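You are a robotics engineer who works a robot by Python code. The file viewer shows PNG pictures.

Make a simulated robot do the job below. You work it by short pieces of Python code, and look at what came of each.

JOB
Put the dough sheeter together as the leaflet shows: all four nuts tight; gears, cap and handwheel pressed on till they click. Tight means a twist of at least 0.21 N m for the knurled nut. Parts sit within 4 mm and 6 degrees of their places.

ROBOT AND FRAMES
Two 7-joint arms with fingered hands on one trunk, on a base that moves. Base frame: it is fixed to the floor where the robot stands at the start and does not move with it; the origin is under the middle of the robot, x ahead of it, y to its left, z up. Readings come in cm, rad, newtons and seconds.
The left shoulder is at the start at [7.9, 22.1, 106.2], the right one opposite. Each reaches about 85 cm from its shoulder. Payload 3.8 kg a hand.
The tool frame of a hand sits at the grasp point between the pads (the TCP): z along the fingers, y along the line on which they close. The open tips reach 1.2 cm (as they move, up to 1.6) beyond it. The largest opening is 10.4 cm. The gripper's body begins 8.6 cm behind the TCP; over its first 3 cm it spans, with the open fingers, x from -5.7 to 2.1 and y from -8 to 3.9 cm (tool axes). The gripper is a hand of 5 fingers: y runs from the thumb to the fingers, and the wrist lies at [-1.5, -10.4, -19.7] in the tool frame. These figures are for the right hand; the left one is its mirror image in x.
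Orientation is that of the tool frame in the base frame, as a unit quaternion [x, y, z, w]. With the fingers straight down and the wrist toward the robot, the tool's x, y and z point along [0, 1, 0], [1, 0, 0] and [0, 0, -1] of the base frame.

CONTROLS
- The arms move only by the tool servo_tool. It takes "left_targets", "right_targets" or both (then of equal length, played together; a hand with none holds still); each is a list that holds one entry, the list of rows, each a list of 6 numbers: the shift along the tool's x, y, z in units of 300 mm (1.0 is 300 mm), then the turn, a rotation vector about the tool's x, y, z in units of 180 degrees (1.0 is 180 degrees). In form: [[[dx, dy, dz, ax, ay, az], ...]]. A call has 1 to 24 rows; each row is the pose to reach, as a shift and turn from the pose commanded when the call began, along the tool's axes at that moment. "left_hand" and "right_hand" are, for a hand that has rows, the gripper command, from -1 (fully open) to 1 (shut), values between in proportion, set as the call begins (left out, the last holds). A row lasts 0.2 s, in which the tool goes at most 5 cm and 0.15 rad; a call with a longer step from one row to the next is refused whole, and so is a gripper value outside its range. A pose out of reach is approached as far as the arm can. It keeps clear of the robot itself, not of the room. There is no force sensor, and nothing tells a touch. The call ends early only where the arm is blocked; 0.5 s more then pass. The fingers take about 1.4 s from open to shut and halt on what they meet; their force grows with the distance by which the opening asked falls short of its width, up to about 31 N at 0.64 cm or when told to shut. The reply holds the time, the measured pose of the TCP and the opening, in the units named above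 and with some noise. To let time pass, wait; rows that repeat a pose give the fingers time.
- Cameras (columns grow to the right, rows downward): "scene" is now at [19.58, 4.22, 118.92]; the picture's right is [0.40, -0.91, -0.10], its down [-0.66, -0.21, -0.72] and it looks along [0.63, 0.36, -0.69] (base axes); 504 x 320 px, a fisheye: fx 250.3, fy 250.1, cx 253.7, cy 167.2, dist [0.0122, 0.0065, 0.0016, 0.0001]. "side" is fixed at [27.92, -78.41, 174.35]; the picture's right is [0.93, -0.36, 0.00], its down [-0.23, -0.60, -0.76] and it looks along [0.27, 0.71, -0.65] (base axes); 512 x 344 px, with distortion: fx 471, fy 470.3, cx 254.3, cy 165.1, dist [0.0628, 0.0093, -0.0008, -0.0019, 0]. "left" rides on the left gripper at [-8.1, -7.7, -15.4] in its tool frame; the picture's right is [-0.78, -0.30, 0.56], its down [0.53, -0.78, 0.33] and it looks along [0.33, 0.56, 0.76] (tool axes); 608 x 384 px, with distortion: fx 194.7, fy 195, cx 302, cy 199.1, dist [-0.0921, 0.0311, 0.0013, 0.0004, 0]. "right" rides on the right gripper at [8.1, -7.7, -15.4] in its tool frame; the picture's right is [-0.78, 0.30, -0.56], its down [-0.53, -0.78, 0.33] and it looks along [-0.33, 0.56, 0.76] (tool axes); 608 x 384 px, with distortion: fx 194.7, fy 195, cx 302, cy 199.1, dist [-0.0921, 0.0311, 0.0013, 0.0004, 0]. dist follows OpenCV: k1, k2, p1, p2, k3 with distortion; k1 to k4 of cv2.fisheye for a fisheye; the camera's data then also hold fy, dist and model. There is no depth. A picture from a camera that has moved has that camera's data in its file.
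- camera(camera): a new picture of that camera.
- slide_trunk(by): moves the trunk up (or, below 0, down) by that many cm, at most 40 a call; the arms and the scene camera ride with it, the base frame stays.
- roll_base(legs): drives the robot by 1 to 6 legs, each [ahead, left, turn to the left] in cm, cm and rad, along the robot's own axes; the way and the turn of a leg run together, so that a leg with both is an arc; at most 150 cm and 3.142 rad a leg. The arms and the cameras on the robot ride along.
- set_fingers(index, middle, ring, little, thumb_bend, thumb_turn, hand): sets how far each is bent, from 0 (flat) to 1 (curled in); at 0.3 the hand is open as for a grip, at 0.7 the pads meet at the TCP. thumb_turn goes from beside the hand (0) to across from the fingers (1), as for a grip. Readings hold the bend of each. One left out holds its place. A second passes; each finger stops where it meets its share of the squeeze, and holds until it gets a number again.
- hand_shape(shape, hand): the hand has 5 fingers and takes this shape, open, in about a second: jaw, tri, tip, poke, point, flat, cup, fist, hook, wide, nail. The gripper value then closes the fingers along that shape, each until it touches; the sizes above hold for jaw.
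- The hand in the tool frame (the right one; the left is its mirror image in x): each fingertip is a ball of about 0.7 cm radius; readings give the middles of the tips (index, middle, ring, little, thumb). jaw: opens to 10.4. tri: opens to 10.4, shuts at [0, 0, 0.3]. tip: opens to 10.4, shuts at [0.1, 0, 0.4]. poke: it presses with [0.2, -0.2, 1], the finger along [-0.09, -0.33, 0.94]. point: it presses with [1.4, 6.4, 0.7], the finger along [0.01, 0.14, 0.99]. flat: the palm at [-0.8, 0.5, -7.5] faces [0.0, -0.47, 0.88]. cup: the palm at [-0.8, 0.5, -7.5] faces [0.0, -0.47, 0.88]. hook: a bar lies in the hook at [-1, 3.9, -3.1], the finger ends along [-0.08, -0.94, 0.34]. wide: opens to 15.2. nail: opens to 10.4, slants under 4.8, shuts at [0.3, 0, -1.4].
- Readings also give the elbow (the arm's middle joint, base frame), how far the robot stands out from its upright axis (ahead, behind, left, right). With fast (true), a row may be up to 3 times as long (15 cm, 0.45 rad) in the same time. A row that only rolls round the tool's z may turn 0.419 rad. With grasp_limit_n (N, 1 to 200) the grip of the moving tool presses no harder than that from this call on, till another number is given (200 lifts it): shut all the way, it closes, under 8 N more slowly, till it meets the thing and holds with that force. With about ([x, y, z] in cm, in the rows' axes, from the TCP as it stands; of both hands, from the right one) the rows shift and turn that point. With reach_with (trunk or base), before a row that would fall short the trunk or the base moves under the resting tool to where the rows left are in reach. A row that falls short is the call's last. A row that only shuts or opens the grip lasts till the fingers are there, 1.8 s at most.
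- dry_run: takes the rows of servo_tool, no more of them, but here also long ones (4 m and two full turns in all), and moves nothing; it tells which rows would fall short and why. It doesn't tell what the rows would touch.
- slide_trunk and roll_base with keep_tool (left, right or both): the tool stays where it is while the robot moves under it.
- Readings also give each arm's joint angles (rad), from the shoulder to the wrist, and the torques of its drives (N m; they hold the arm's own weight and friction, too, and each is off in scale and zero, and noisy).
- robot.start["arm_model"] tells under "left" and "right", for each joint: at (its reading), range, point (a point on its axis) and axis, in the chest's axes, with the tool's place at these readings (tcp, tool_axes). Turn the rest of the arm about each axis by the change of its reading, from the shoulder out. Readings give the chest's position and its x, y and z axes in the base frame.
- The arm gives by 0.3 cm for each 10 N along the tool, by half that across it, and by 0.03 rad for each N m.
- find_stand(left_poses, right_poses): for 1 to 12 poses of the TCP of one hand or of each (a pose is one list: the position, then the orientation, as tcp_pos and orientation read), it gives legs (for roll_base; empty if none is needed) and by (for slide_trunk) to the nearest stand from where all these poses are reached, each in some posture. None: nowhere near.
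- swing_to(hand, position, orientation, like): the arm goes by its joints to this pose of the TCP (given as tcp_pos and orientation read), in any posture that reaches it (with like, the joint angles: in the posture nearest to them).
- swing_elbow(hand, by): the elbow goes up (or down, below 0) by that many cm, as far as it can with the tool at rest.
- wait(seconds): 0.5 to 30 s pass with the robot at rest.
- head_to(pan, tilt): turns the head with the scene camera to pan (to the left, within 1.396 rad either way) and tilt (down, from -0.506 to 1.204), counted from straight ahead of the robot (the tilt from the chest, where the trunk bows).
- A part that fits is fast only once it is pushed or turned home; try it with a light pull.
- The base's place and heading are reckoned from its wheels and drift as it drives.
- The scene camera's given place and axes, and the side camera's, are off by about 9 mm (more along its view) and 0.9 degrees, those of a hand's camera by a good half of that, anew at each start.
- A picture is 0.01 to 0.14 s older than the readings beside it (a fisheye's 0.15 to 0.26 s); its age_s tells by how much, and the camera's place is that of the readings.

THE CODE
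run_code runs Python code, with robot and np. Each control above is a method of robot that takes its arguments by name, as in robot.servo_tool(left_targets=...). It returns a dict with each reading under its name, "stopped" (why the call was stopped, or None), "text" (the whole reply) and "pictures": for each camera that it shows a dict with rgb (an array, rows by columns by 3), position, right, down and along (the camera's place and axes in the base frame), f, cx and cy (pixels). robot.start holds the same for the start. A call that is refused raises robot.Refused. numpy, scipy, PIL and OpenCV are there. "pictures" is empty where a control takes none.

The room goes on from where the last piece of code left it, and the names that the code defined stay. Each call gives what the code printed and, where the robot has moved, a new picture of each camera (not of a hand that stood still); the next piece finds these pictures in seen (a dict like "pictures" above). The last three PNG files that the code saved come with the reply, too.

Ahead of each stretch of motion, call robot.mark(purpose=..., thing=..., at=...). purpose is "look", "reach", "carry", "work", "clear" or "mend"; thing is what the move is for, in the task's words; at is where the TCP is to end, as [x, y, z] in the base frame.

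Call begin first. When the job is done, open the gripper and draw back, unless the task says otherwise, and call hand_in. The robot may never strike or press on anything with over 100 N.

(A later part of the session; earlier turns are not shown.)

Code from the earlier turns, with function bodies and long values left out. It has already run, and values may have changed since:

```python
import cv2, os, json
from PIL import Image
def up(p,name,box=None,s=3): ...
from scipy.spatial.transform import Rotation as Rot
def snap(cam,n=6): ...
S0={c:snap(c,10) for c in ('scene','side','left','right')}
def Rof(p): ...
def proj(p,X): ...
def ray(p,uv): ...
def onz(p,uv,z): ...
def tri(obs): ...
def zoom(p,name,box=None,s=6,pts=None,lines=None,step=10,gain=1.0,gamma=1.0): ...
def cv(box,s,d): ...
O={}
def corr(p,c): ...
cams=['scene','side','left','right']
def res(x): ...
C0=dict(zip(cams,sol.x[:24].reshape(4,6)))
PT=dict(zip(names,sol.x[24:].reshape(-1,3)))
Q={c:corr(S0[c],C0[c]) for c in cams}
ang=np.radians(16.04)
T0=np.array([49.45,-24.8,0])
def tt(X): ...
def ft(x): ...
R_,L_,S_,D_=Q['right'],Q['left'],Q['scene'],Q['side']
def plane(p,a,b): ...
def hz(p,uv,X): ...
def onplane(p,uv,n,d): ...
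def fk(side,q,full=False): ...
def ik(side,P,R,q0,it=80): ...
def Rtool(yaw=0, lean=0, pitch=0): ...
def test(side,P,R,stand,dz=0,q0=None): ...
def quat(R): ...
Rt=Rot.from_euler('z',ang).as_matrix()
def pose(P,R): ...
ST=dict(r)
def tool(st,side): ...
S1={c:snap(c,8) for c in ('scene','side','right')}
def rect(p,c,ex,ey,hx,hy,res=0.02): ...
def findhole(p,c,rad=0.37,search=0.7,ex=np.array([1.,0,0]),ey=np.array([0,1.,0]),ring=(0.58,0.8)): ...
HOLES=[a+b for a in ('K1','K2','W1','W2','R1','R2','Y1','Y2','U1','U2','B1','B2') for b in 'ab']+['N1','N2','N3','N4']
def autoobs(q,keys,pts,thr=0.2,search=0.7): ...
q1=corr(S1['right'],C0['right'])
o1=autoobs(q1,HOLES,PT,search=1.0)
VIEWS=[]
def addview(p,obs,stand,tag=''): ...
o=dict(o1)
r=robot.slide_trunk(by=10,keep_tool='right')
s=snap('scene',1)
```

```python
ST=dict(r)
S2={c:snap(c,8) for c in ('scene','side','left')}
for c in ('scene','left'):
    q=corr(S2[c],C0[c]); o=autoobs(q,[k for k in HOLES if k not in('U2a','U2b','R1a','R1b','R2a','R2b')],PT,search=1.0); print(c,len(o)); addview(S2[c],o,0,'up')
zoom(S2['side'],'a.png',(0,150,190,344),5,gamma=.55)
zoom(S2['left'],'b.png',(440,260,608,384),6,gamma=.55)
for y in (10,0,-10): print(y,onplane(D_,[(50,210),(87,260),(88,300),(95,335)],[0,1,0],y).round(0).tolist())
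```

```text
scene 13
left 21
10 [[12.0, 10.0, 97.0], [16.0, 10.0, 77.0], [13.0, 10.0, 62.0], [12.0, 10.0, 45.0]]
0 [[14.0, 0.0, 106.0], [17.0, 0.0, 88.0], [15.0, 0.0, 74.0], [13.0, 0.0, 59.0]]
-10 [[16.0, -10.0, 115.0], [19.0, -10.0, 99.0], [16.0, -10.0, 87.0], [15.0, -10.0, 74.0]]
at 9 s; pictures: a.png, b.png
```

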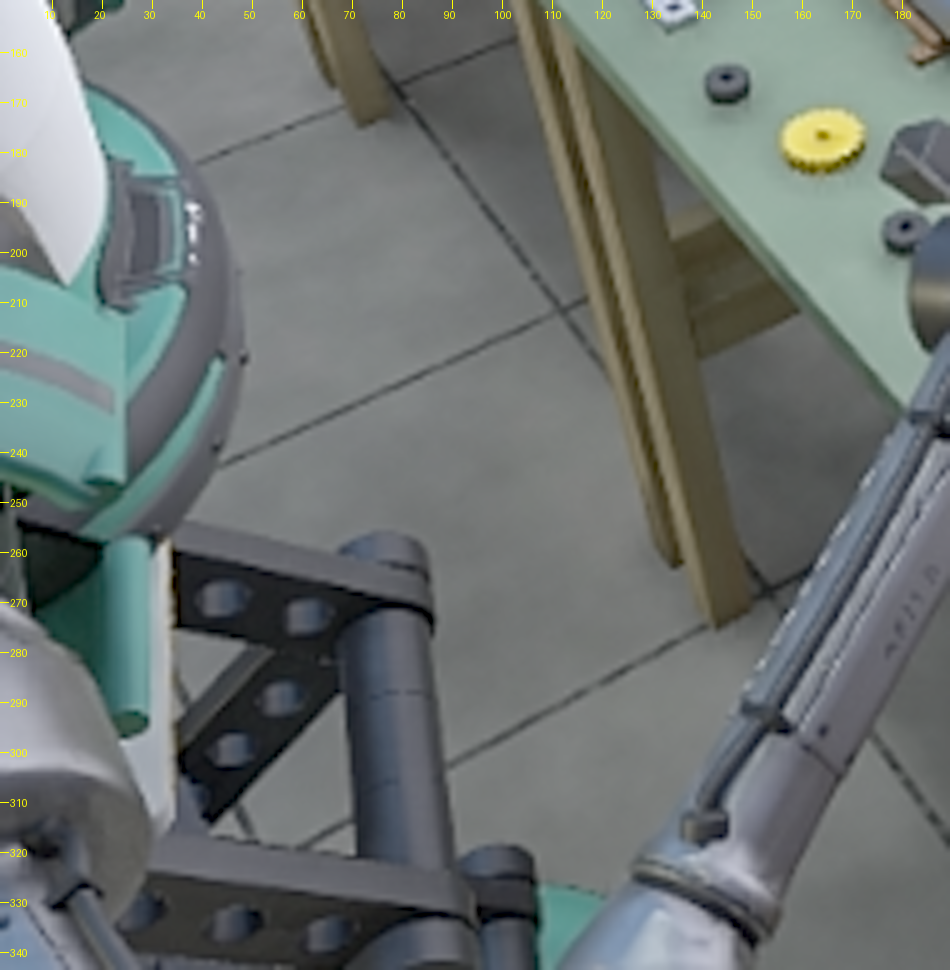

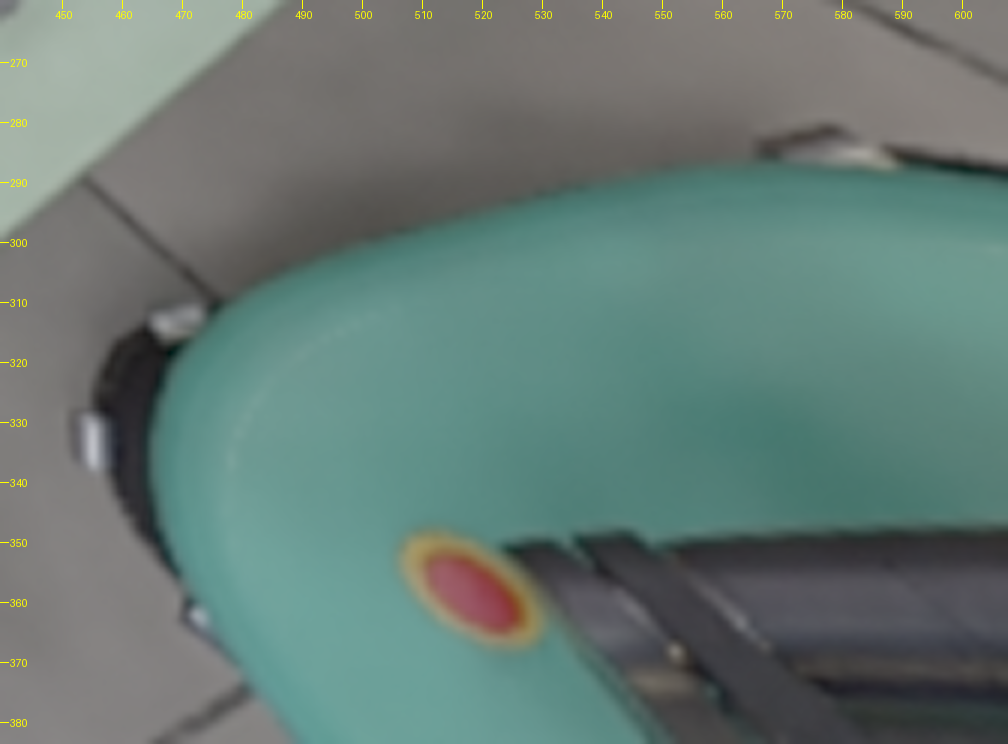

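```python
def leg_to(cur,tgt):
    # cur,tgt: (x,y,heading) same frame -> twist leg
    th=tgt[2]-cur[2]; c,s=np.cos(cur[2]),np.sin(cur[2]); d=np.array([[c,s],[-s,c]])@(np.array(tgt[:2])-cur[:2])
    if abs(th)>1e-4:
        V=np.array([[np.sin(th)/th,-(1-np.cos(th))/th],[(1-np.cos(th))/th,np.sin(th)/th]]); d=np.linalg.solve(V,d)
    return [float(d[0]),float(d[1]),float(th)]
tg=ft((-20.5,34,0)); lg=leg_to(np.array([0,0,0.]),(tg[0],tg[1],ang+np.radians(12))); print(tg,lg)
robot.mark(purpose='reach',thing='black bearing block',at=list(ft((32.5,20.7,104))))
r=robot.roll_base(legs=[lg]); print(r['stopped'],r['robot x, y, heading'])
r=robot.head_to(pan=-0.42,tilt=0.52); ST=dict(r); print(r['text'])
```

```text
[20.354  2.212  0.   ] [20.48701230544819, -2.812728233951497, 0.48939032225921003]
None [19.86, 1.86, 0.474]
t: 13.1
left_tcp_pos: [49.26, 49.69, 121.27]
left_orientation: [0.521, 0.853, -0.002, -0.001]
left_gripper_width: 10.38
left_shape: jaw
left_bend: [0.3, 0.3, 0.3, 0.3, 0.3, 0.97]
left_fingertips: [[-0.6, 5.77, 0.22], [1.07, 5.84, 0.3], [2.85, 6.0, 0.03], [4.29, 5.71, -1.9], [0.01, -5.92, 0.22]]
left_joint angles: [1.395, 0.895, -0.417, 1.874, 1.122, -2.012, 0.553]
left_joint torques: [12.09, 2.15, 4.81, 0.28, -0.38, 0.61, -0.04]
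left_elbow: [20.81, 52.03, 114.39]
right_tcp_pos: [74.68, 3.0, 103.99]
right_orientation: [0.39, 0.921, 0.001, 0.001]
right_gripper_width: 10.37
right_shape: jaw
right_bend: [0.3, 0.3, 0.3, 0.3, 0.3, 0.97]
right_fingertips: [[0.54, 5.79, 0.33], [-1.09, 5.92, 0.4], [-2.82, 5.93, 0.01], [-4.25, 5.73, -1.94], [-0.03, -5.94, 0.18]]
right_joint angles: [1.485, 1.286, -1.161, 2.093, 1.316, -1.223, 0.527]
right_joint torques: [12.75, 2.01, 9.69, -0.97, -0.22, 0.65, -0.03]
right_elbow: [55.82, -35.4, 116.43]
trunk travel left (down, up): [-25.0, 20.6]
robot x, y, heading: [19.85, 1.86, 0.474]
stands out: [56.9, 37.4, 52.1, 56.5]
chest position: [20.21, 2.08, 117.82]
chest axes: [[0.8836, 0.4546, -0.1126], [-0.4575, 0.8892, 0.0], [0.1001, 0.0515, 0.9936]]
head pan, tilt: [-0.419, 0.522]
at 13 s; pictures: scene, right, left, side
```

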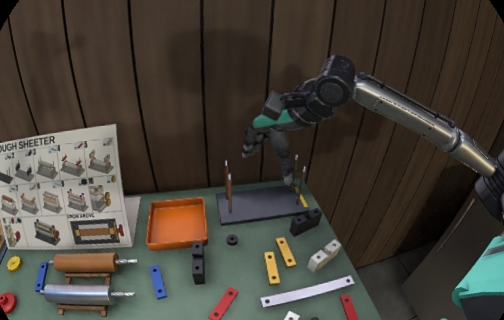

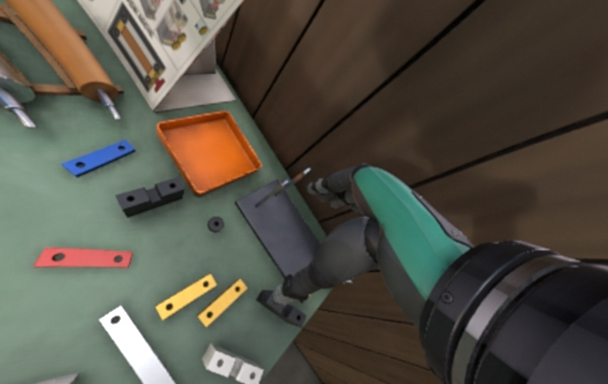

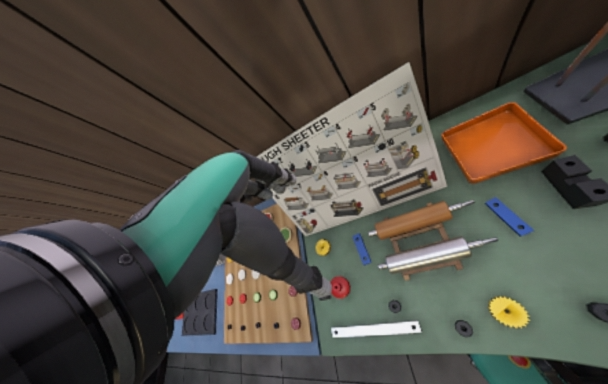

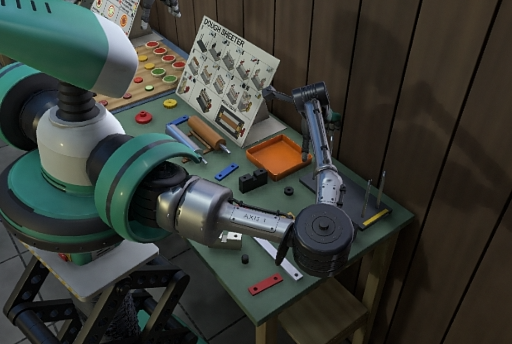

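```python
from scipy.sparse import lil_matrix
MOUNT={c:C0[c].copy() for c in cams}
WP={k:tt(v) for k,v in PT.items()}      # world = table frame
STAND={0:np.zeros(3)}; CUR=0
PIV=np.array([25.,25,0])
def o2w_RT(s):
    Rz=Rot.from_euler('z',s[2]).as_matrix(); R=Rz@Rt.T; t=Rz@(-Rt.T@T0-PIV)+PIV+np.array([s[0],s[1],0]); return R,t
def wcam(p,s=None,m=None,n=None):
    cam=p['cam']; s=STAND[CUR] if s is None else s
    if cam=='side': s=np.zeros(3)
    m=MOUNT[cam] if m is None else m
    q=corr(p,m); R,t=o2w_RT(s); Rc=R@Rof(q); P=R@q['position']+t
    if n is not None: P=P+n[:3]; Rc=Rot.from_rotvec(n[3:]).as_matrix()@Rc
    q['position']=P; q['right'],q['down'],q['along']=Rc.T; return q
def vcam(i): v=VIEWS[i]; return wcam(v['p'],STAND[v['stand']],None,v.get('n'))
GROUPS=[['R1a','R1b','R2a','R2b'],['N1','N2','N3','N4'],['B1a','B1b','B2a','B2b'],['K1a','K1b','K2a','K2b'],['W1a','W1b','W2a','W2b'],['Y1a','Y1b','Y2a','Y2b'],['tFL','tBL','tFR','tBR'],['fFL','fBL','fFR','fBR']]
def solve(verbose=True):
    cnt={}
    for v in VIEWS:
        for k in v['obs']: cnt[k]=cnt.get(k,0)+1
    nm=sorted(k for k in cnt if cnt[k]>=2)
    for k in nm:
        if k not in WP: WP[k]=tri([(vcam(i),v['obs'][k]) for i,v in enumerate(VIEWS) if k in v['obs']])[0]
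    ix={k:i for i,k in enumerate(nm)}; sts=[s for s in STAND if s!=0]; nv=len(VIEWS)
    a1=24; a2=a1+3*len(sts); a3=a2+6*nv
    x0=np.r_[np.concatenate([MOUNT[c] for c in cams]),np.concatenate([STAND[s] for s in sts]+[[]]),np.concatenate([v.get('n',np.zeros(6)) for v in VIEWS]),np.array([WP[k] for k in nm]).ravel()]
    KS=[[k for k in v['obs'] if k in ix] for v in VIEWS]; UV=[np.array([v['obs'][k] for k in ks]) for v,ks in zip(VIEWS,KS)]; IX=[[ix[k] for k in ks] for ks in KS]
    SG=[np.array([.2 if k in HOLES else .5 for k in ks])[:,None] for ks in KS]
    rows=[]
    def res(x,build=False):
        X=x[a3:].reshape(-1,3); r=[]
        for i,v in enumerate(VIEWS):
            ci=cams.index(v['cam']); si=sts.index(v['stand']) if v['stand']!=0 else None
            n=x[a2+6*i:a2+6*i+6]
            q=wcam(v['p'],np.zeros(3) if si is None else x[a1+3*si:a1+3*si+3],x[6*ci:6*ci+6],n)
            r.append(((proj(q,X[IX[i]])-UV[i])/SG[i]).ravel())
            f=.02 if v['cam']=='side' else 1
            r.append(n/np.array([.1,.1,.1,.003,.003,.003])/f)
            if build:
                base=list(range(6*ci,6*ci+6))+list(range(a2+6*i,a2+6*i+6))+([] if si is None else list(range(a1+3*si,a1+3*si+3)))
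                for j in IX[i]: rows.extend([base+list(range(a3+3*j,a3+3*j+3))]*2)
                rows.extend([[a2+6*i+j] for j in range(6)])
        for i in range(4):
            s=1 if i<2 else .55; r.append(x[6*i:6*i+6]/(s*np.array([.55,.55,.7,.01,.01,.01])))
            if build: rows.extend([[6*i+j] for j in range(6)])
        for g in GROUPS:
            zz=X[[ix[k] for k in g],2]; r.append((zz-zz.mean())/0.03)
            if build: rows.extend([[a3+3*ix[k]+2 for k in g]]*4)
        return np.concatenate(r)
    r0=res(x0,True); Sp=lil_matrix((len(r0),len(x0)),dtype=int)
    for i,c in enumerate(rows): Sp[i,c]=1
    from scipy.optimize._numdiff import approx_derivative,group_columns
    Sp=Sp.tocsr(); gr=group_columns(Sp)
    x=x0.copy()
    for it in range(8):
        r=res(x); J=approx_derivative(res,x,method='2-point',abs_step=1e-6,f0=r,sparsity=(Sp,gr)).toarray()
        w=1/np.sqrt(1+(r/1.5)**2); H=J.T@(J*w[:,None]); dx=-np.linalg.solve(H+1e-6*np.eye(len(x)),J.T@(w*r)); x+=dx
        if np.abs(dx).max()<2e-3: break
    for i,c in enumerate(cams): MOUNT[c]=x[6*i:6*i+6].copy()
    for i,s in enumerate(sts): STAND[s]=x[a1+3*i:a1+3*i+3].copy()
    for i,v in enumerate(VIEWS): v['n']=x[a2+6*i:a2+6*i+6].copy()
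    for k in nm: WP[k]=x[a3+3*ix[k]:a3+3*ix[k]+3].copy()
    if verbose:
        sd=np.sqrt(np.diag(np.linalg.inv(H+1e-6*np.eye(len(x)))))
        for i,c in enumerate(cams): print(c,MOUNT[c][:3],np.degrees(MOUNT[c][3:]),'sd',sd[6*i:6*i+3])
        print({s:STAND[s].round(3) for s in sts[-3:]})
        for i,v in list(enumerate(VIEWS))[-int(verbose) if verbose>1 else 0:]:
            e=proj(vcam(i),[WP[k] for k in KS[i]])-UV[i]; j=np.abs(e).max(1).argmax()
            print(i,v['cam'],v['tag'],len(e),'rms %.2f'%np.sqrt((e**2).mean()),KS[i][j],e[j].round(1),'n',v['n'][:3].round(2),(v['n'][3:]*1e3).round(1))
solve()
S3={c:snap(c,8) for c in cams}
CUR=1; STAND[1]=np.zeros(3)
GOOD=[k for k in HOLES if k[0]!='R']
oo={}
for c in ('scene','left','right'):
    q=wcam(S3[c]); o=autoobs(q,GOOD,WP,search=1.2,thr=.3); oo[c]=o
    print(c,{k:(onz(q,o[k],WP[k][2])[0]-WP[k])[:2].round(1).tolist() for k in o})
zoom(S3['right'],'a.png',(100,100,340,384),5,pts=list(oo['right'].values()),gamma=.8)
zoom(S3['scene'],'b.png',(140,130,370,320),6,pts=list(oo['scene'].values()),gamma=.8)
q=wcam(S3['left']); ex=WP['LBR']-WP['LBL']; ey=WP['LBL']-WP['LTL']; cL=(WP['LBR']+WP['LTL'])/2; ex/=np.linalg.norm(ex); ey/=np.linalg.norm(ey)
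LEAF=(cL,ex,ey)
Image.fromarray(np.clip(rect(q,cL,ex,ey,22,16,.03)[0]*1.2,0,255).astype(np.uint8)).save('c.png')
```

```text
scene [0.49  0.064 0.084] [0.528 0.174 0.257] sd [0.204 0.198 0.198]
side [ 0.41  -0.106 -0.818] [ 0.276  0.09  -0.01 ] sd [0.307 0.277 0.457]
left [0.388 0.488 0.268] [-0.805  0.146  0.091] sd [0.199 0.215 0.219]
right [ 0.13   0.026 -0.444] [-0.206  0.039 -0.239] sd [0.208 0.171 0.205]
{}
0 scene start 47 rms 0.24 tFL [0.1 1.4] n [ 0.06 -0.05 -0.05] [-1.1  1.4  0.2]
1 side start 45 rms 0.15 stip [ 0.6 -0.1] n [ 0. -0.  0.] [ 0. -0. -0.]
2 left start 43 rms 0.17 LBR [-0.1 -0.6] n [ 0.   -0.07 -0.02] [2.7 0.4 0.1]
3 right start 27 rms 0.20 bFL [-0.1  0.9] n [-0.04 -0.04 -0.04] [-0.6  2.3  0.3]
4 right r1 27 rms 0.18 bFL [ 0.1 -0.9] n [0.01 0.04 0.07] [ 0.1 -0.8 -0. ]
5 scene down 6 rms 0.07 G1 [-0.  -0.1] n [ 0.03  0.02 -0.  ] [ 0.3 -1.  -1.3]
6 scene up 13 rms 0.05 B2a [ 0.1 -0. ] n [-0.04  0.03  0.06] [-0.5 -1.3  0.2]
7 left up 21 rms 0.16 U1a [0.  0.5] n [-0.03  0.08 -0.02] [-1.5  1.7  0.5]
scene {'K1a': [-0.0, -0.3], 'K1b': [0.0, -0.3], 'K2a': [-0.1, -0.3], 'K2b': [-0.1, -0.4], 'W2a': [-0.2, -0.3], 'W2b': [-0.2, -0.3], 'Y1a': [-0.1, -0.3], 'Y1b': [-0.1, -0.3], 'Y2a': [-0.2, -0.3], 'Y2b': [-0.1, -0.3], 'U1a': [0.0, -0.2], 'U1b': [0.0, -0.3], 'U2a': [0.2, -0.3], 'U2b': [0.3, -0.2], 'B1a': [-0.1, -0.2], 'B1b': [-0.3, -0.3], 'N4': [-0.0, -0.3]}
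left {'K1b': [0.1, -0.5], 'U1a': [0.1, -0.5], 'U1b': [0.1, -0.5], 'U2b': [0.6, -0.3], 'B2a': [0.4, -0.4], 'B2b': [0.3, -0.3], 'N1': [0.3, -0.3], 'N2': [0.2, -0.4]}
right {'K1a': [0.0, -0.1], 'K1b': [0.0, -0.1], 'K2b': [-0.2, -0.3], 'Y1a': [-0.1, -0.1], 'Y1b': [-0.1, -0.2], 'Y2a': [-0.2, -0.2], 'Y2b': [-0.2, -0.2], 'U1a': [0.0, -0.0], 'U1b': [0.0, -0.0], 'B1a': [-0.1, -0.1], 'N4': [-0.0, -0.2]}
at 13 s; pictures: a.png, b.png, c.png
```

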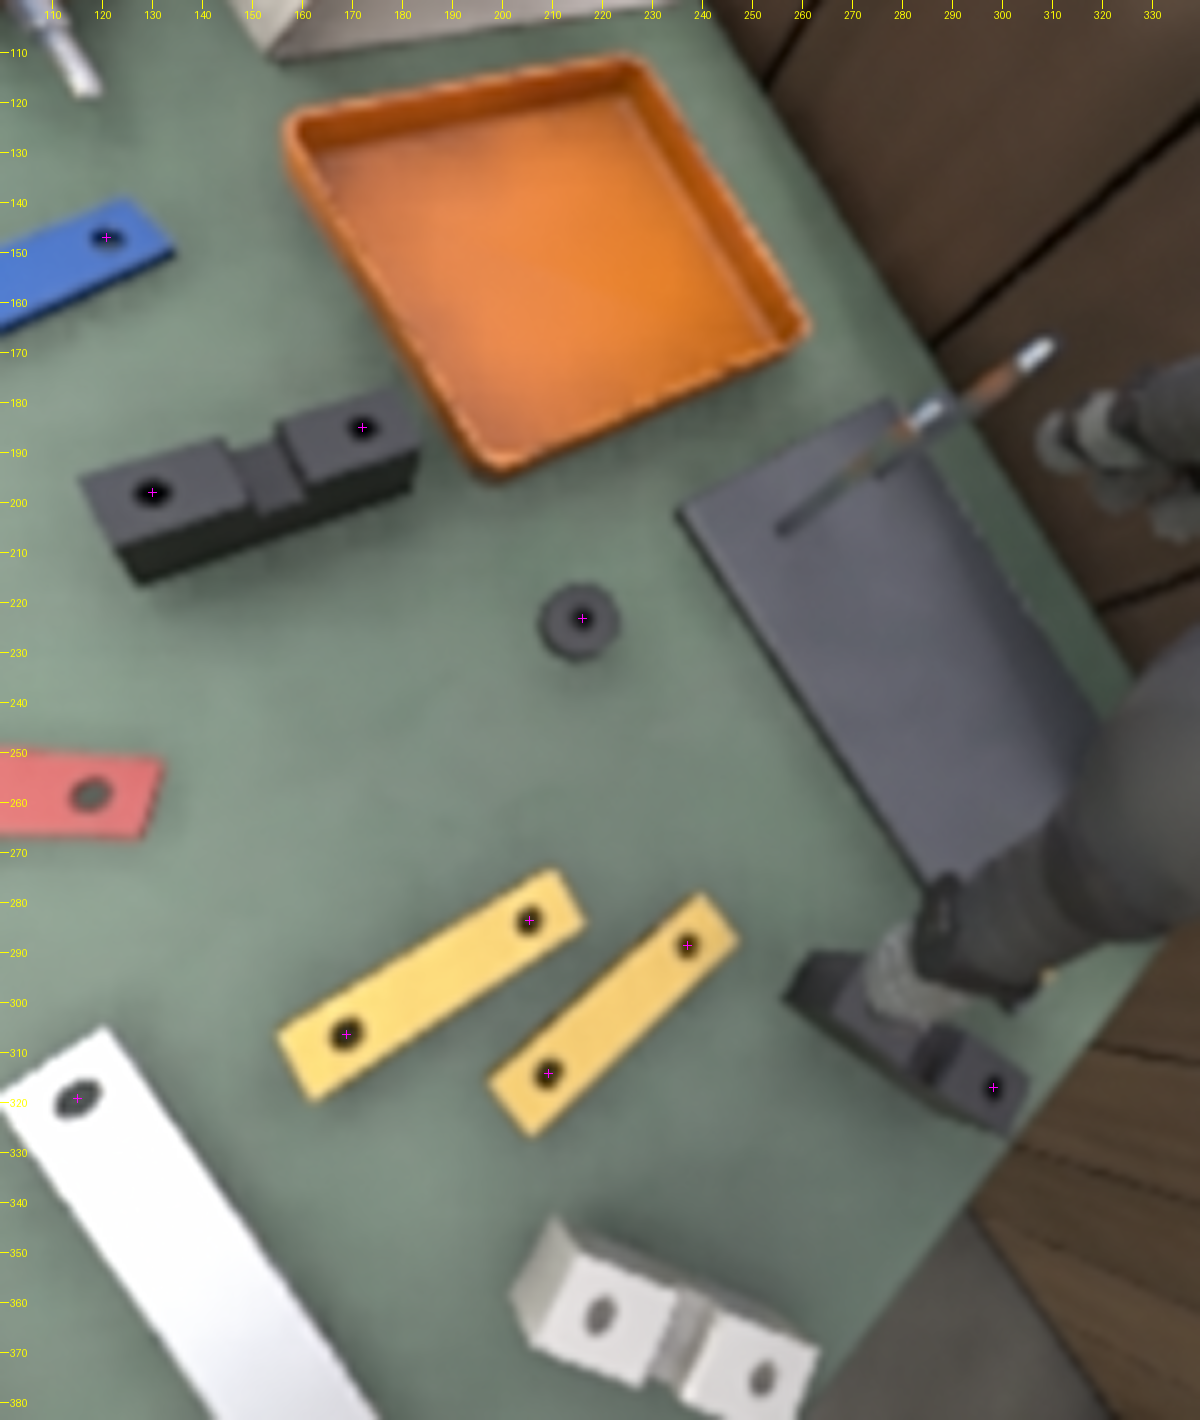

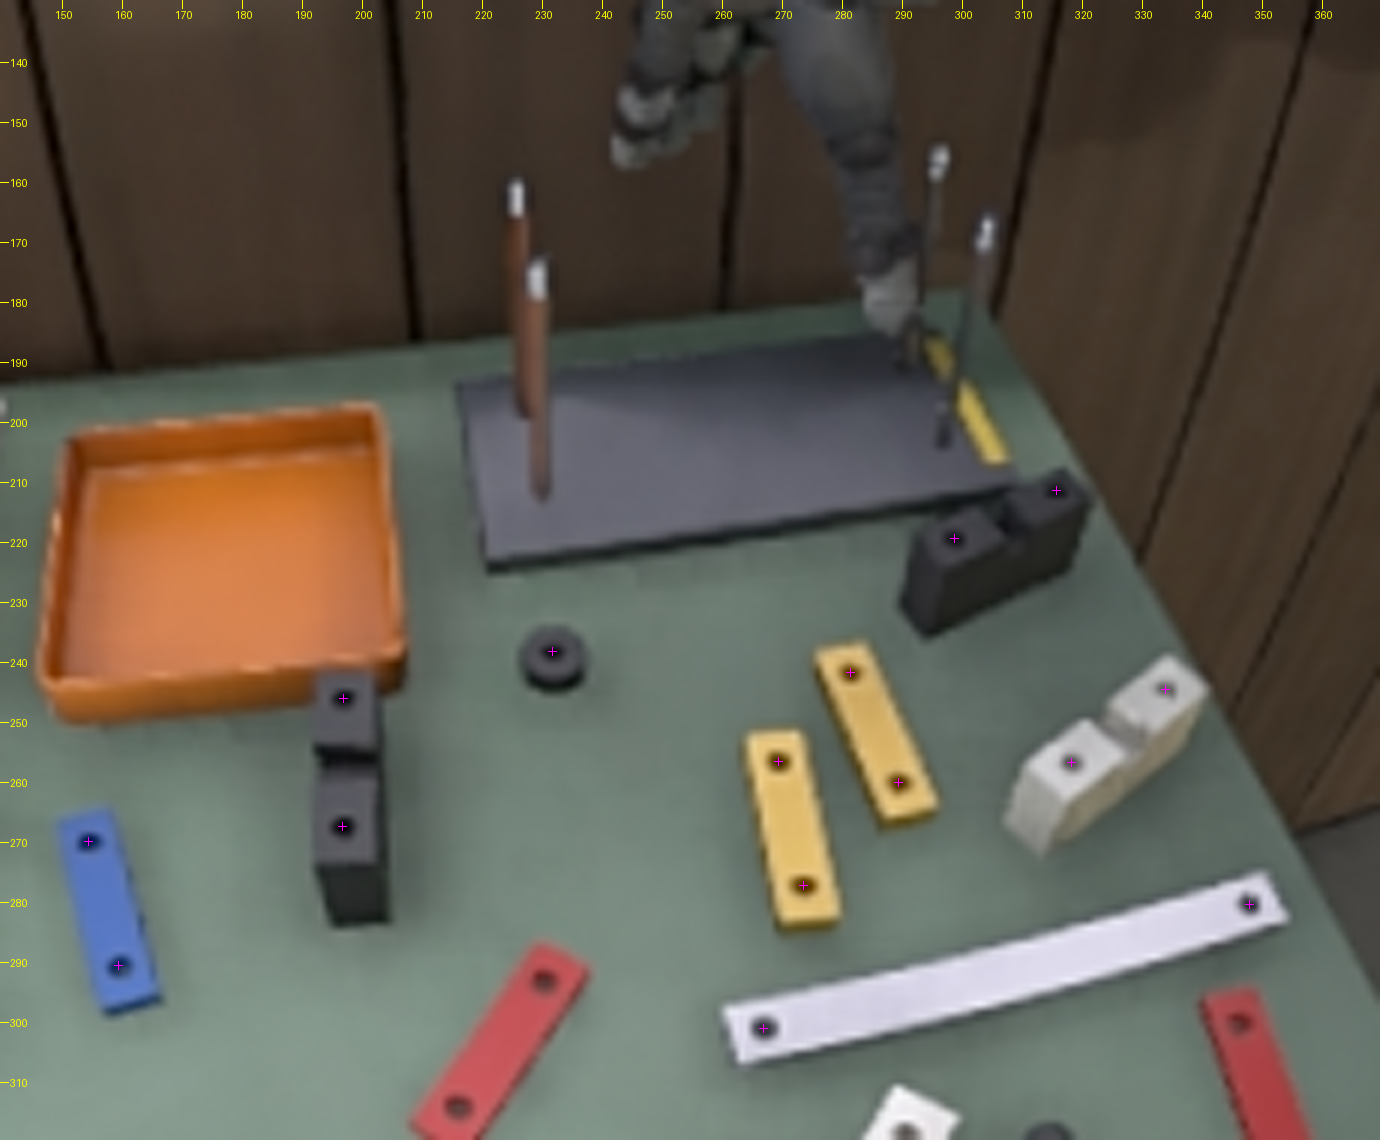

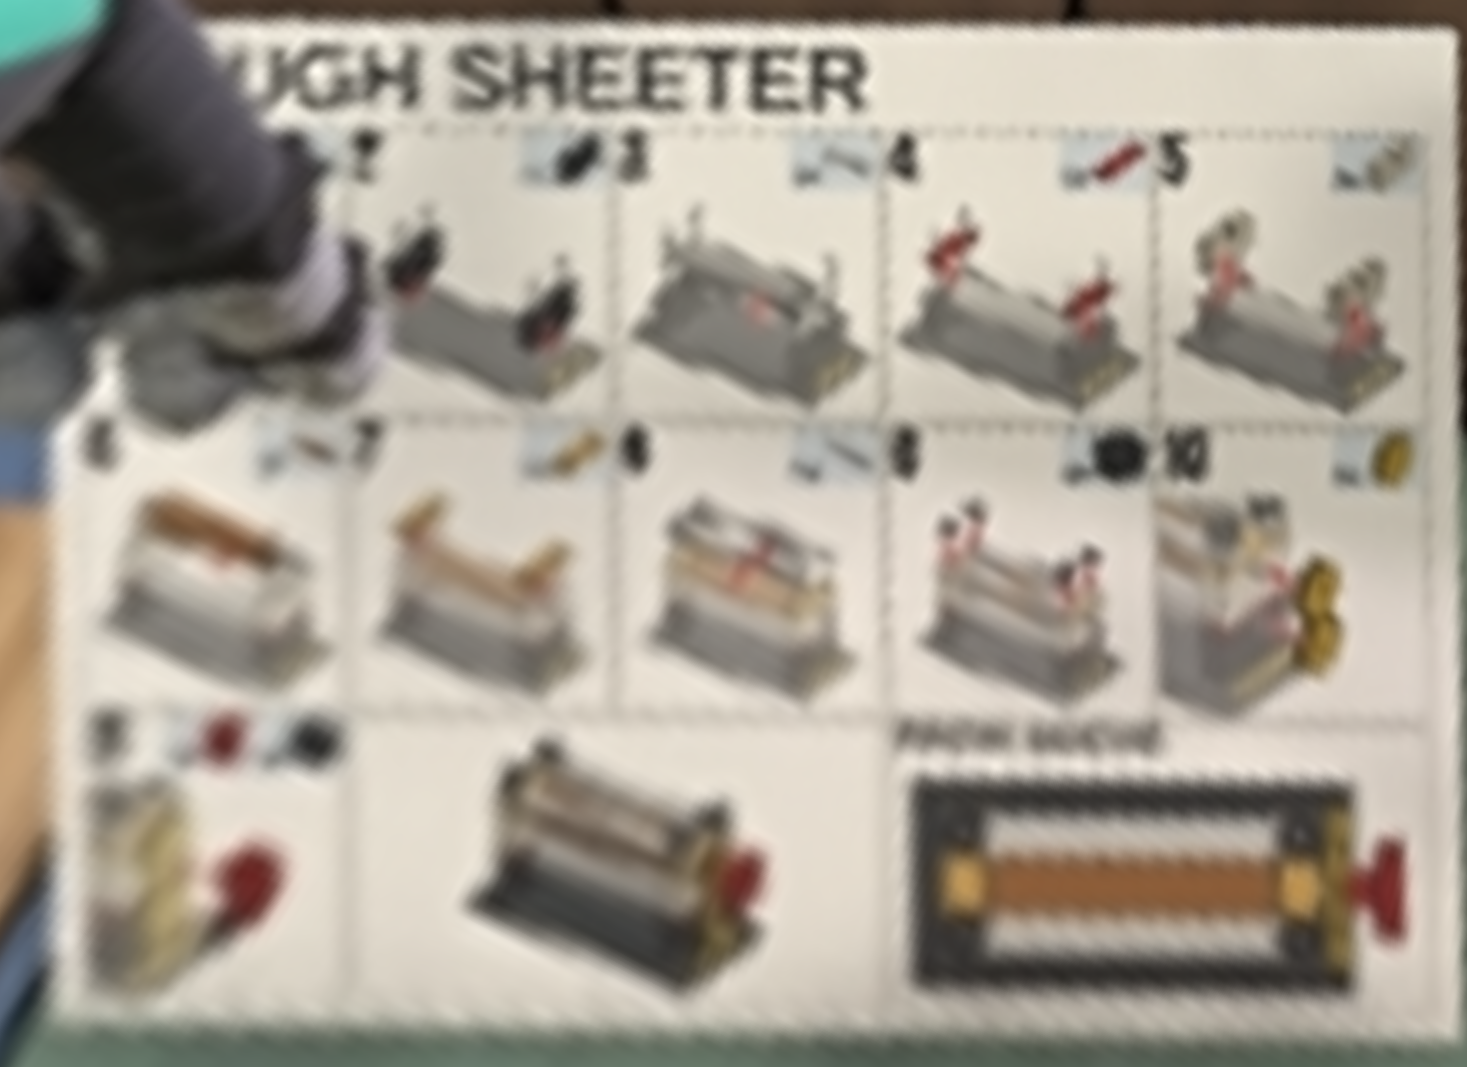

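```python
o=dict(oo['right']); o.update(cv((100,100),5,dict(W2a=(600,1316),W2b=(762,1378),R1b=(91,795),fFL=(783,529),bFL=(678,510),bBL=(890,397),LBR=(272,62),tBL=(1051,342),tFL=(942,403))))
addview(S3['right'],o,1,'A')
o=dict(oo['scene']); o.update(cv((140,130),6,dict(R1a=(458,1106),R1b=(544,980),R2b=(1238,1022),tFL=(537,260),tBL=(516,181),tFR=(988,217),tBR=(940,147),fFL=(542,495),fFR=(943,443),bFL=(486,563),bBL=(456,382))))
addview(S3['scene'],o,1,'A')
addview(S3['left'],oo['left'],1,'A')
solve(3)
for k in ('tFL','tBL','tFR','tBR','fFL','fBL','fFR','fBR','K1a','K1b','K2a','K2b','R1a','B1a','B1b','Y1a','N4','W1a'): print(k,WP[k])
def wtool(st,side):
    P,R=tool(st,side); A,t=o2w_RT(STAND[CUR]); return A@P+t,A@R
def w2o(P,R=None):
    A,t=o2w_RT(STAND[CUR]); return A.T@(np.array(P,float)-t) if R is None else (A.T@(np.array(P,float)-t),A.T@R)
def mark(purpose,thing,P): robot.mark(purpose=purpose,thing=thing,at=[float(v) for v in w2o(P)])
print(wtool(ST,'right'))
mark('reach','black bearing block',(32.8,7.6,86))
r=robot.hand_shape(shape='tri',hand='right'); ST=dict(r); print(r['right_fingertips'],r['right_bend'],r['right_gripper_width'],r['right_tcp_pos'])
s=snap('scene',3); zoom(s,'a.png',(220,50,360,200),8,gamma=.6)
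s=snap('right',3); zoom(s,'b.png',(240,130,440,330),6,gamma=.6)
```

```text
scene [0.419 0.075 0.133] [0.512 0.158 0.282] sd [0.158 0.151 0.16 ]
side [ 0.325 -0.026 -0.764] [ 0.323  0.119 -0.001] sd [0.285 0.262 0.395]
left [0.302 0.554 0.342] [-0.824  0.125  0.143] sd [0.179 0.174 0.188]
right [ 0.07   0.054 -0.376] [-0.198  0.012 -0.209] sd [0.167 0.155 0.193]
{1: array([0.121, 0.295, 0.007])}
8 right A 20 rms 0.14 LBR [ 0.1 -0.5] n [-0.   -0.01 -0.05] [-2.  -0.1 -0.5]
9 scene A 28 rms 0.12 fFL [-0.   0.4] n [ 0.02 -0.02 -0.01] [ 0.7  0.8 -0.6]
10 left A 8 rms 0.10 N1 [ 0.3 -0.1] n [-0.02  0.03 -0.05] [1.5 0.2 0.2]
tFL [40.466 26.164 96.493]
tBL [46.098 26.22  96.493]
tFR [40.498  7.209 96.482]
tBR [46.131  7.208 96.495]
fFL [40.758 26.141 83.056]
fBL [46.419 26.157 83.062]
fFR [40.801  6.964 83.06 ]
fBR [46.622  6.982 83.055]
K1a [22.716 35.84  86.33 ]
K1b [28.35  35.426 86.305]
K2a [32.072 10.188 86.32 ]
K2b [33.763  4.807 86.331]
R1a [13.485 33.34  82.143]
B1a [14.401 22.681 82.444]
B1b [14.458  3.587 82.441]
Y1a [19.613 19.872 82.669]
N4 [31.912 27.057 83.105]
W1a [ 4.281 23.883 85.624]
(array([ 32.085,  20.088, 103.99 ]), array([[-0.476,  0.879,  0.003],
       [ 0.879,  0.476,  0.   ],
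       [-0.001,  0.003, -1.   ]]))
[[0.82, 5.82, 0.28], [-0.87, 5.94, 0.34], [-2.6, -0.79, -4.95], [-3.68, -0.98, -5.47], [-0.03, -5.94, 0.18]] [0.31, 0.3, 0.92, 0.92, 0.3, 0.97] 10.21 [74.68, 3.0, 104.0]
at 14 s; pictures: scene, side, a.png, b.png
```

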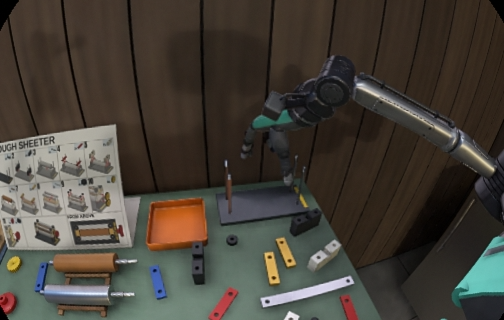

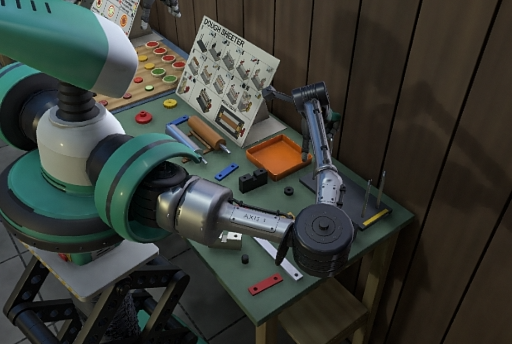

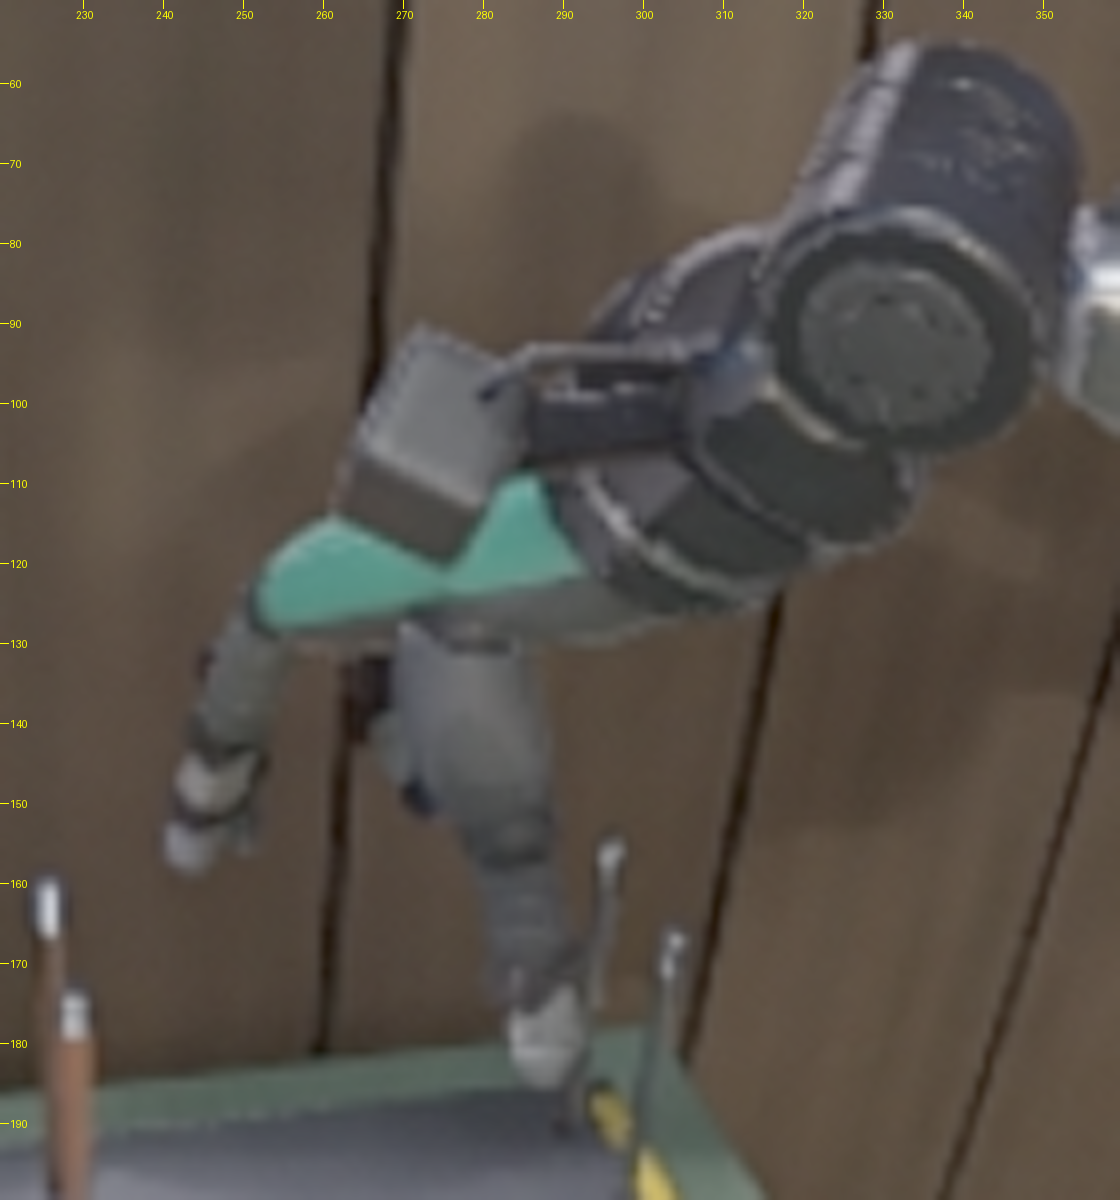

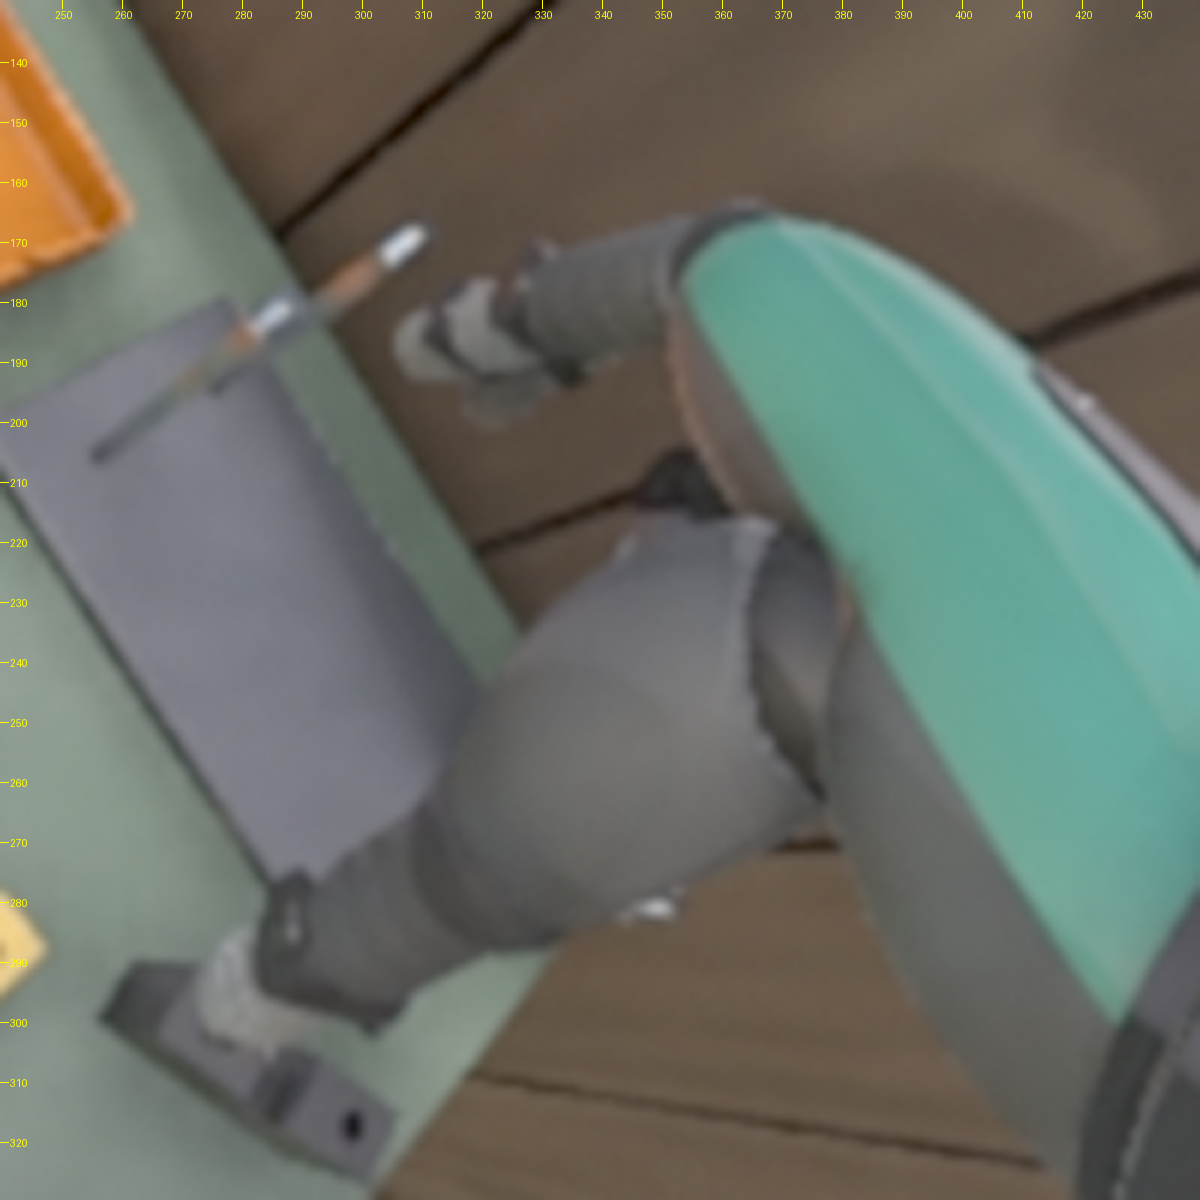

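```python
from scipy.spatial.transform import Slerp
from scipy.ndimage import gaussian_filter1d
CMD={}
def sync(side=None):
    for s in ([side] if side else ['left','right']): CMD[s]=tool(ST,s)
sync()
def wcmd(side):
    A,t=o2w_RT(STAND[CUR]); return A@CMD[side][0]+t,A@CMD[side][1]
def dense(side,wps,v,w,rnd):
    P0,R0=wcmd(side); Ps=[P0]; Rs=[R0]; T=[0]
    for wp in wps:
        P=np.array(wp[0],float); R=Rs[-1] if wp[1] is None else wp[1]; f=wp[2] if len(wp)>2 else 1
        T.append(T[-1]+max(np.linalg.norm(P-Ps[-1])/v,np.linalg.norm(Rot.from_matrix(R@Rs[-1].T).as_rotvec())/w,1e-3)/f); Ps.append(P); Rs.append(R)
    dt=.02; pad=2.2*rnd; t=np.arange(-pad-3*rnd,T[-1]+pad+3*rnd+dt,dt); tc=np.clip(t,0,T[-1])
    P=np.stack([np.interp(tc,T,np.array(Ps)[:,i]) for i in range(3)],1); q=Slerp(T,Rot.from_matrix(Rs))(tc).as_quat()
    for i in range(1,len(q)):
        if q[i]@q[i-1]<0: q[i]=-q[i]
    P=gaussian_filter1d(P,rnd/dt,axis=0,mode='nearest'); q=gaussian_filter1d(q,rnd/dt,axis=0,mode='nearest')
    return t+pad*.6,P,q,T[-1]+1.2*pad,(Ps[-1],Rs[-1])
def sample(d,n):
    t,P,q,L,end=d; ts=np.arange(1,n+1)/n*L
    out=[(np.array([np.interp(a,t,P[:,i]) for i in range(3)]),Rot.from_quat([np.interp(a,t,q[:,i]) for i in range(4)]).as_matrix()) for a in ts]
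    out[-1]=end; return out
def torows(side,poses):
    P0,R0=wcmd(side); return [list(R0.T@(P-P0)/30)+list(Rot.from_matrix(R0.T@R).as_rotvec()/np.pi) for P,R in poses]
LOG=[]
def play(poses,grip={},dry=False,**kw):
    global ST
    n=len(next(iter(poses.values()))); 
    if dry:
        idx=np.unique(np.linspace(0,n-1,min(n,24)).round().astype(int))
        r=robot.dry_run(**{s+'_targets':[torows(s,[p[i] for i in idx])] for s,p in poses.items()}); print(r['text']); return r
    k=int(np.ceil(n/24)); ch=np.array_split(np.arange(n),k)
    for ci,idx in enumerate(ch):
        a={s+'_targets':[[[float(x) for x in row] for row in torows(s,[p[i] for i in idx])]] for s,p in poses.items()}
        if ci==0: a.update({s+'_hand':float(g) for s,g in grip.items() if g is not None})
        r=robot.servo_tool(**a,**kw); ST={k_:v for k_,v in r.items() if k_!='pictures'}
        for s,p in poses.items(): CMD[s]=w2o(*p[idx[-1]])
        LOG.append((dict(CMD),ST))
        if r['stopped']:
            print('STOPPED',r['stopped']); break
    for s in poses: show(s)
    return r
def show(s):
    P,R=wtool(ST,s); Pc,Rc=wcmd(s)
    print(s,'t',ST['t'],'P',P.round(2),'err',(P-Pc).round(2),np.degrees(Rot.from_matrix(R@Rc.T).as_rotvec()).round(1),'w',ST[s+'_gripper_width'],'q',np.round(ST[s+'_joint angles'],2))
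def move2(paths,grip={},v=3.6,w=.125,rnd=.9,dry=False,nmin=1,**kw):
    ds={s:dense(s,p,v,w,rnd) for s,p in paths.items()}
    n=max(nmin,int(np.ceil(max(d[3] for d in ds.values()))))
    return play({s:sample(d,n) for s,d in ds.items()},grip,dry,**kw)
def move(side,wps,grip=None,**kw): return move2({side:wps},{side:grip},**kw)
def gval(wd,full=10.4): return float(np.clip(1-2*wd/full,-1,1))
def hold(side,grip,n=1,**kw): return play({side:[wcmd(side)]*n},{side:grip},**kw)
def part(k):
    a,b=WP[k+'a'],WP[k+'b']; d=b-a; return (a+b)/2,np.degrees(np.arctan2(d[1],d[0]))
c,a=part('K2'); Rg=Rtool(a+90); Pg=c-2.2*Rg[:,0]+np.array([0,0,-0.55]); print(c,a,Pg)
move('right',[(Pg+[-2,3,14],Rg),(Pg+[0,0,8],Rg),(Pg+[0,0,3.0],Rg,.6)],dry=True)
mark('reach','black bearing block',Pg)
move('right',[(Pg+[-2,3,14],Rg),(Pg+[0,0,8],Rg),(Pg+[0,0,3.0],Rg,.6)],grip=gval(4.2))
print(ST['right_fingertips'])
S4={c:snap(c,8) for c in ('scene','right','side')}
zoom(S4['right'],'a.png',(200,100,420,330),6,gamma=.6)
zoom(S4['scene'],'b.png',(240,110,380,270),8,gamma=.6)
```

```text
[32.917  7.498 86.326] -72.56036680172588 [33.577  5.399 85.776]
every row is in reach
right fingertips at the last pose, as now bent (base frame): [[84.4, -6.9, 88.5], [85.5, -8.3, 88.4], [80.8, -13.4, 93.7], [81.2, -14.4, 94.3], [75.1, -14.0, 88.6]]
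right t 16.7 P [33.55  5.45 88.87] err [-0.03  0.05  0.09] [-0.3 -0.   0. ] w 4.23 q [ 1.17  1.57 -1.32  1.98  1.18 -0.74  0.47]
[[0.94, 2.83, 0.43], [-0.73, 2.78, 0.43], [-2.53, -0.69, -5.52], [-3.74, -0.79, -6.2], [-0.02, -2.88, 0.34]]
at 17 s; pictures: scene, right, side, a.png, b.png
```

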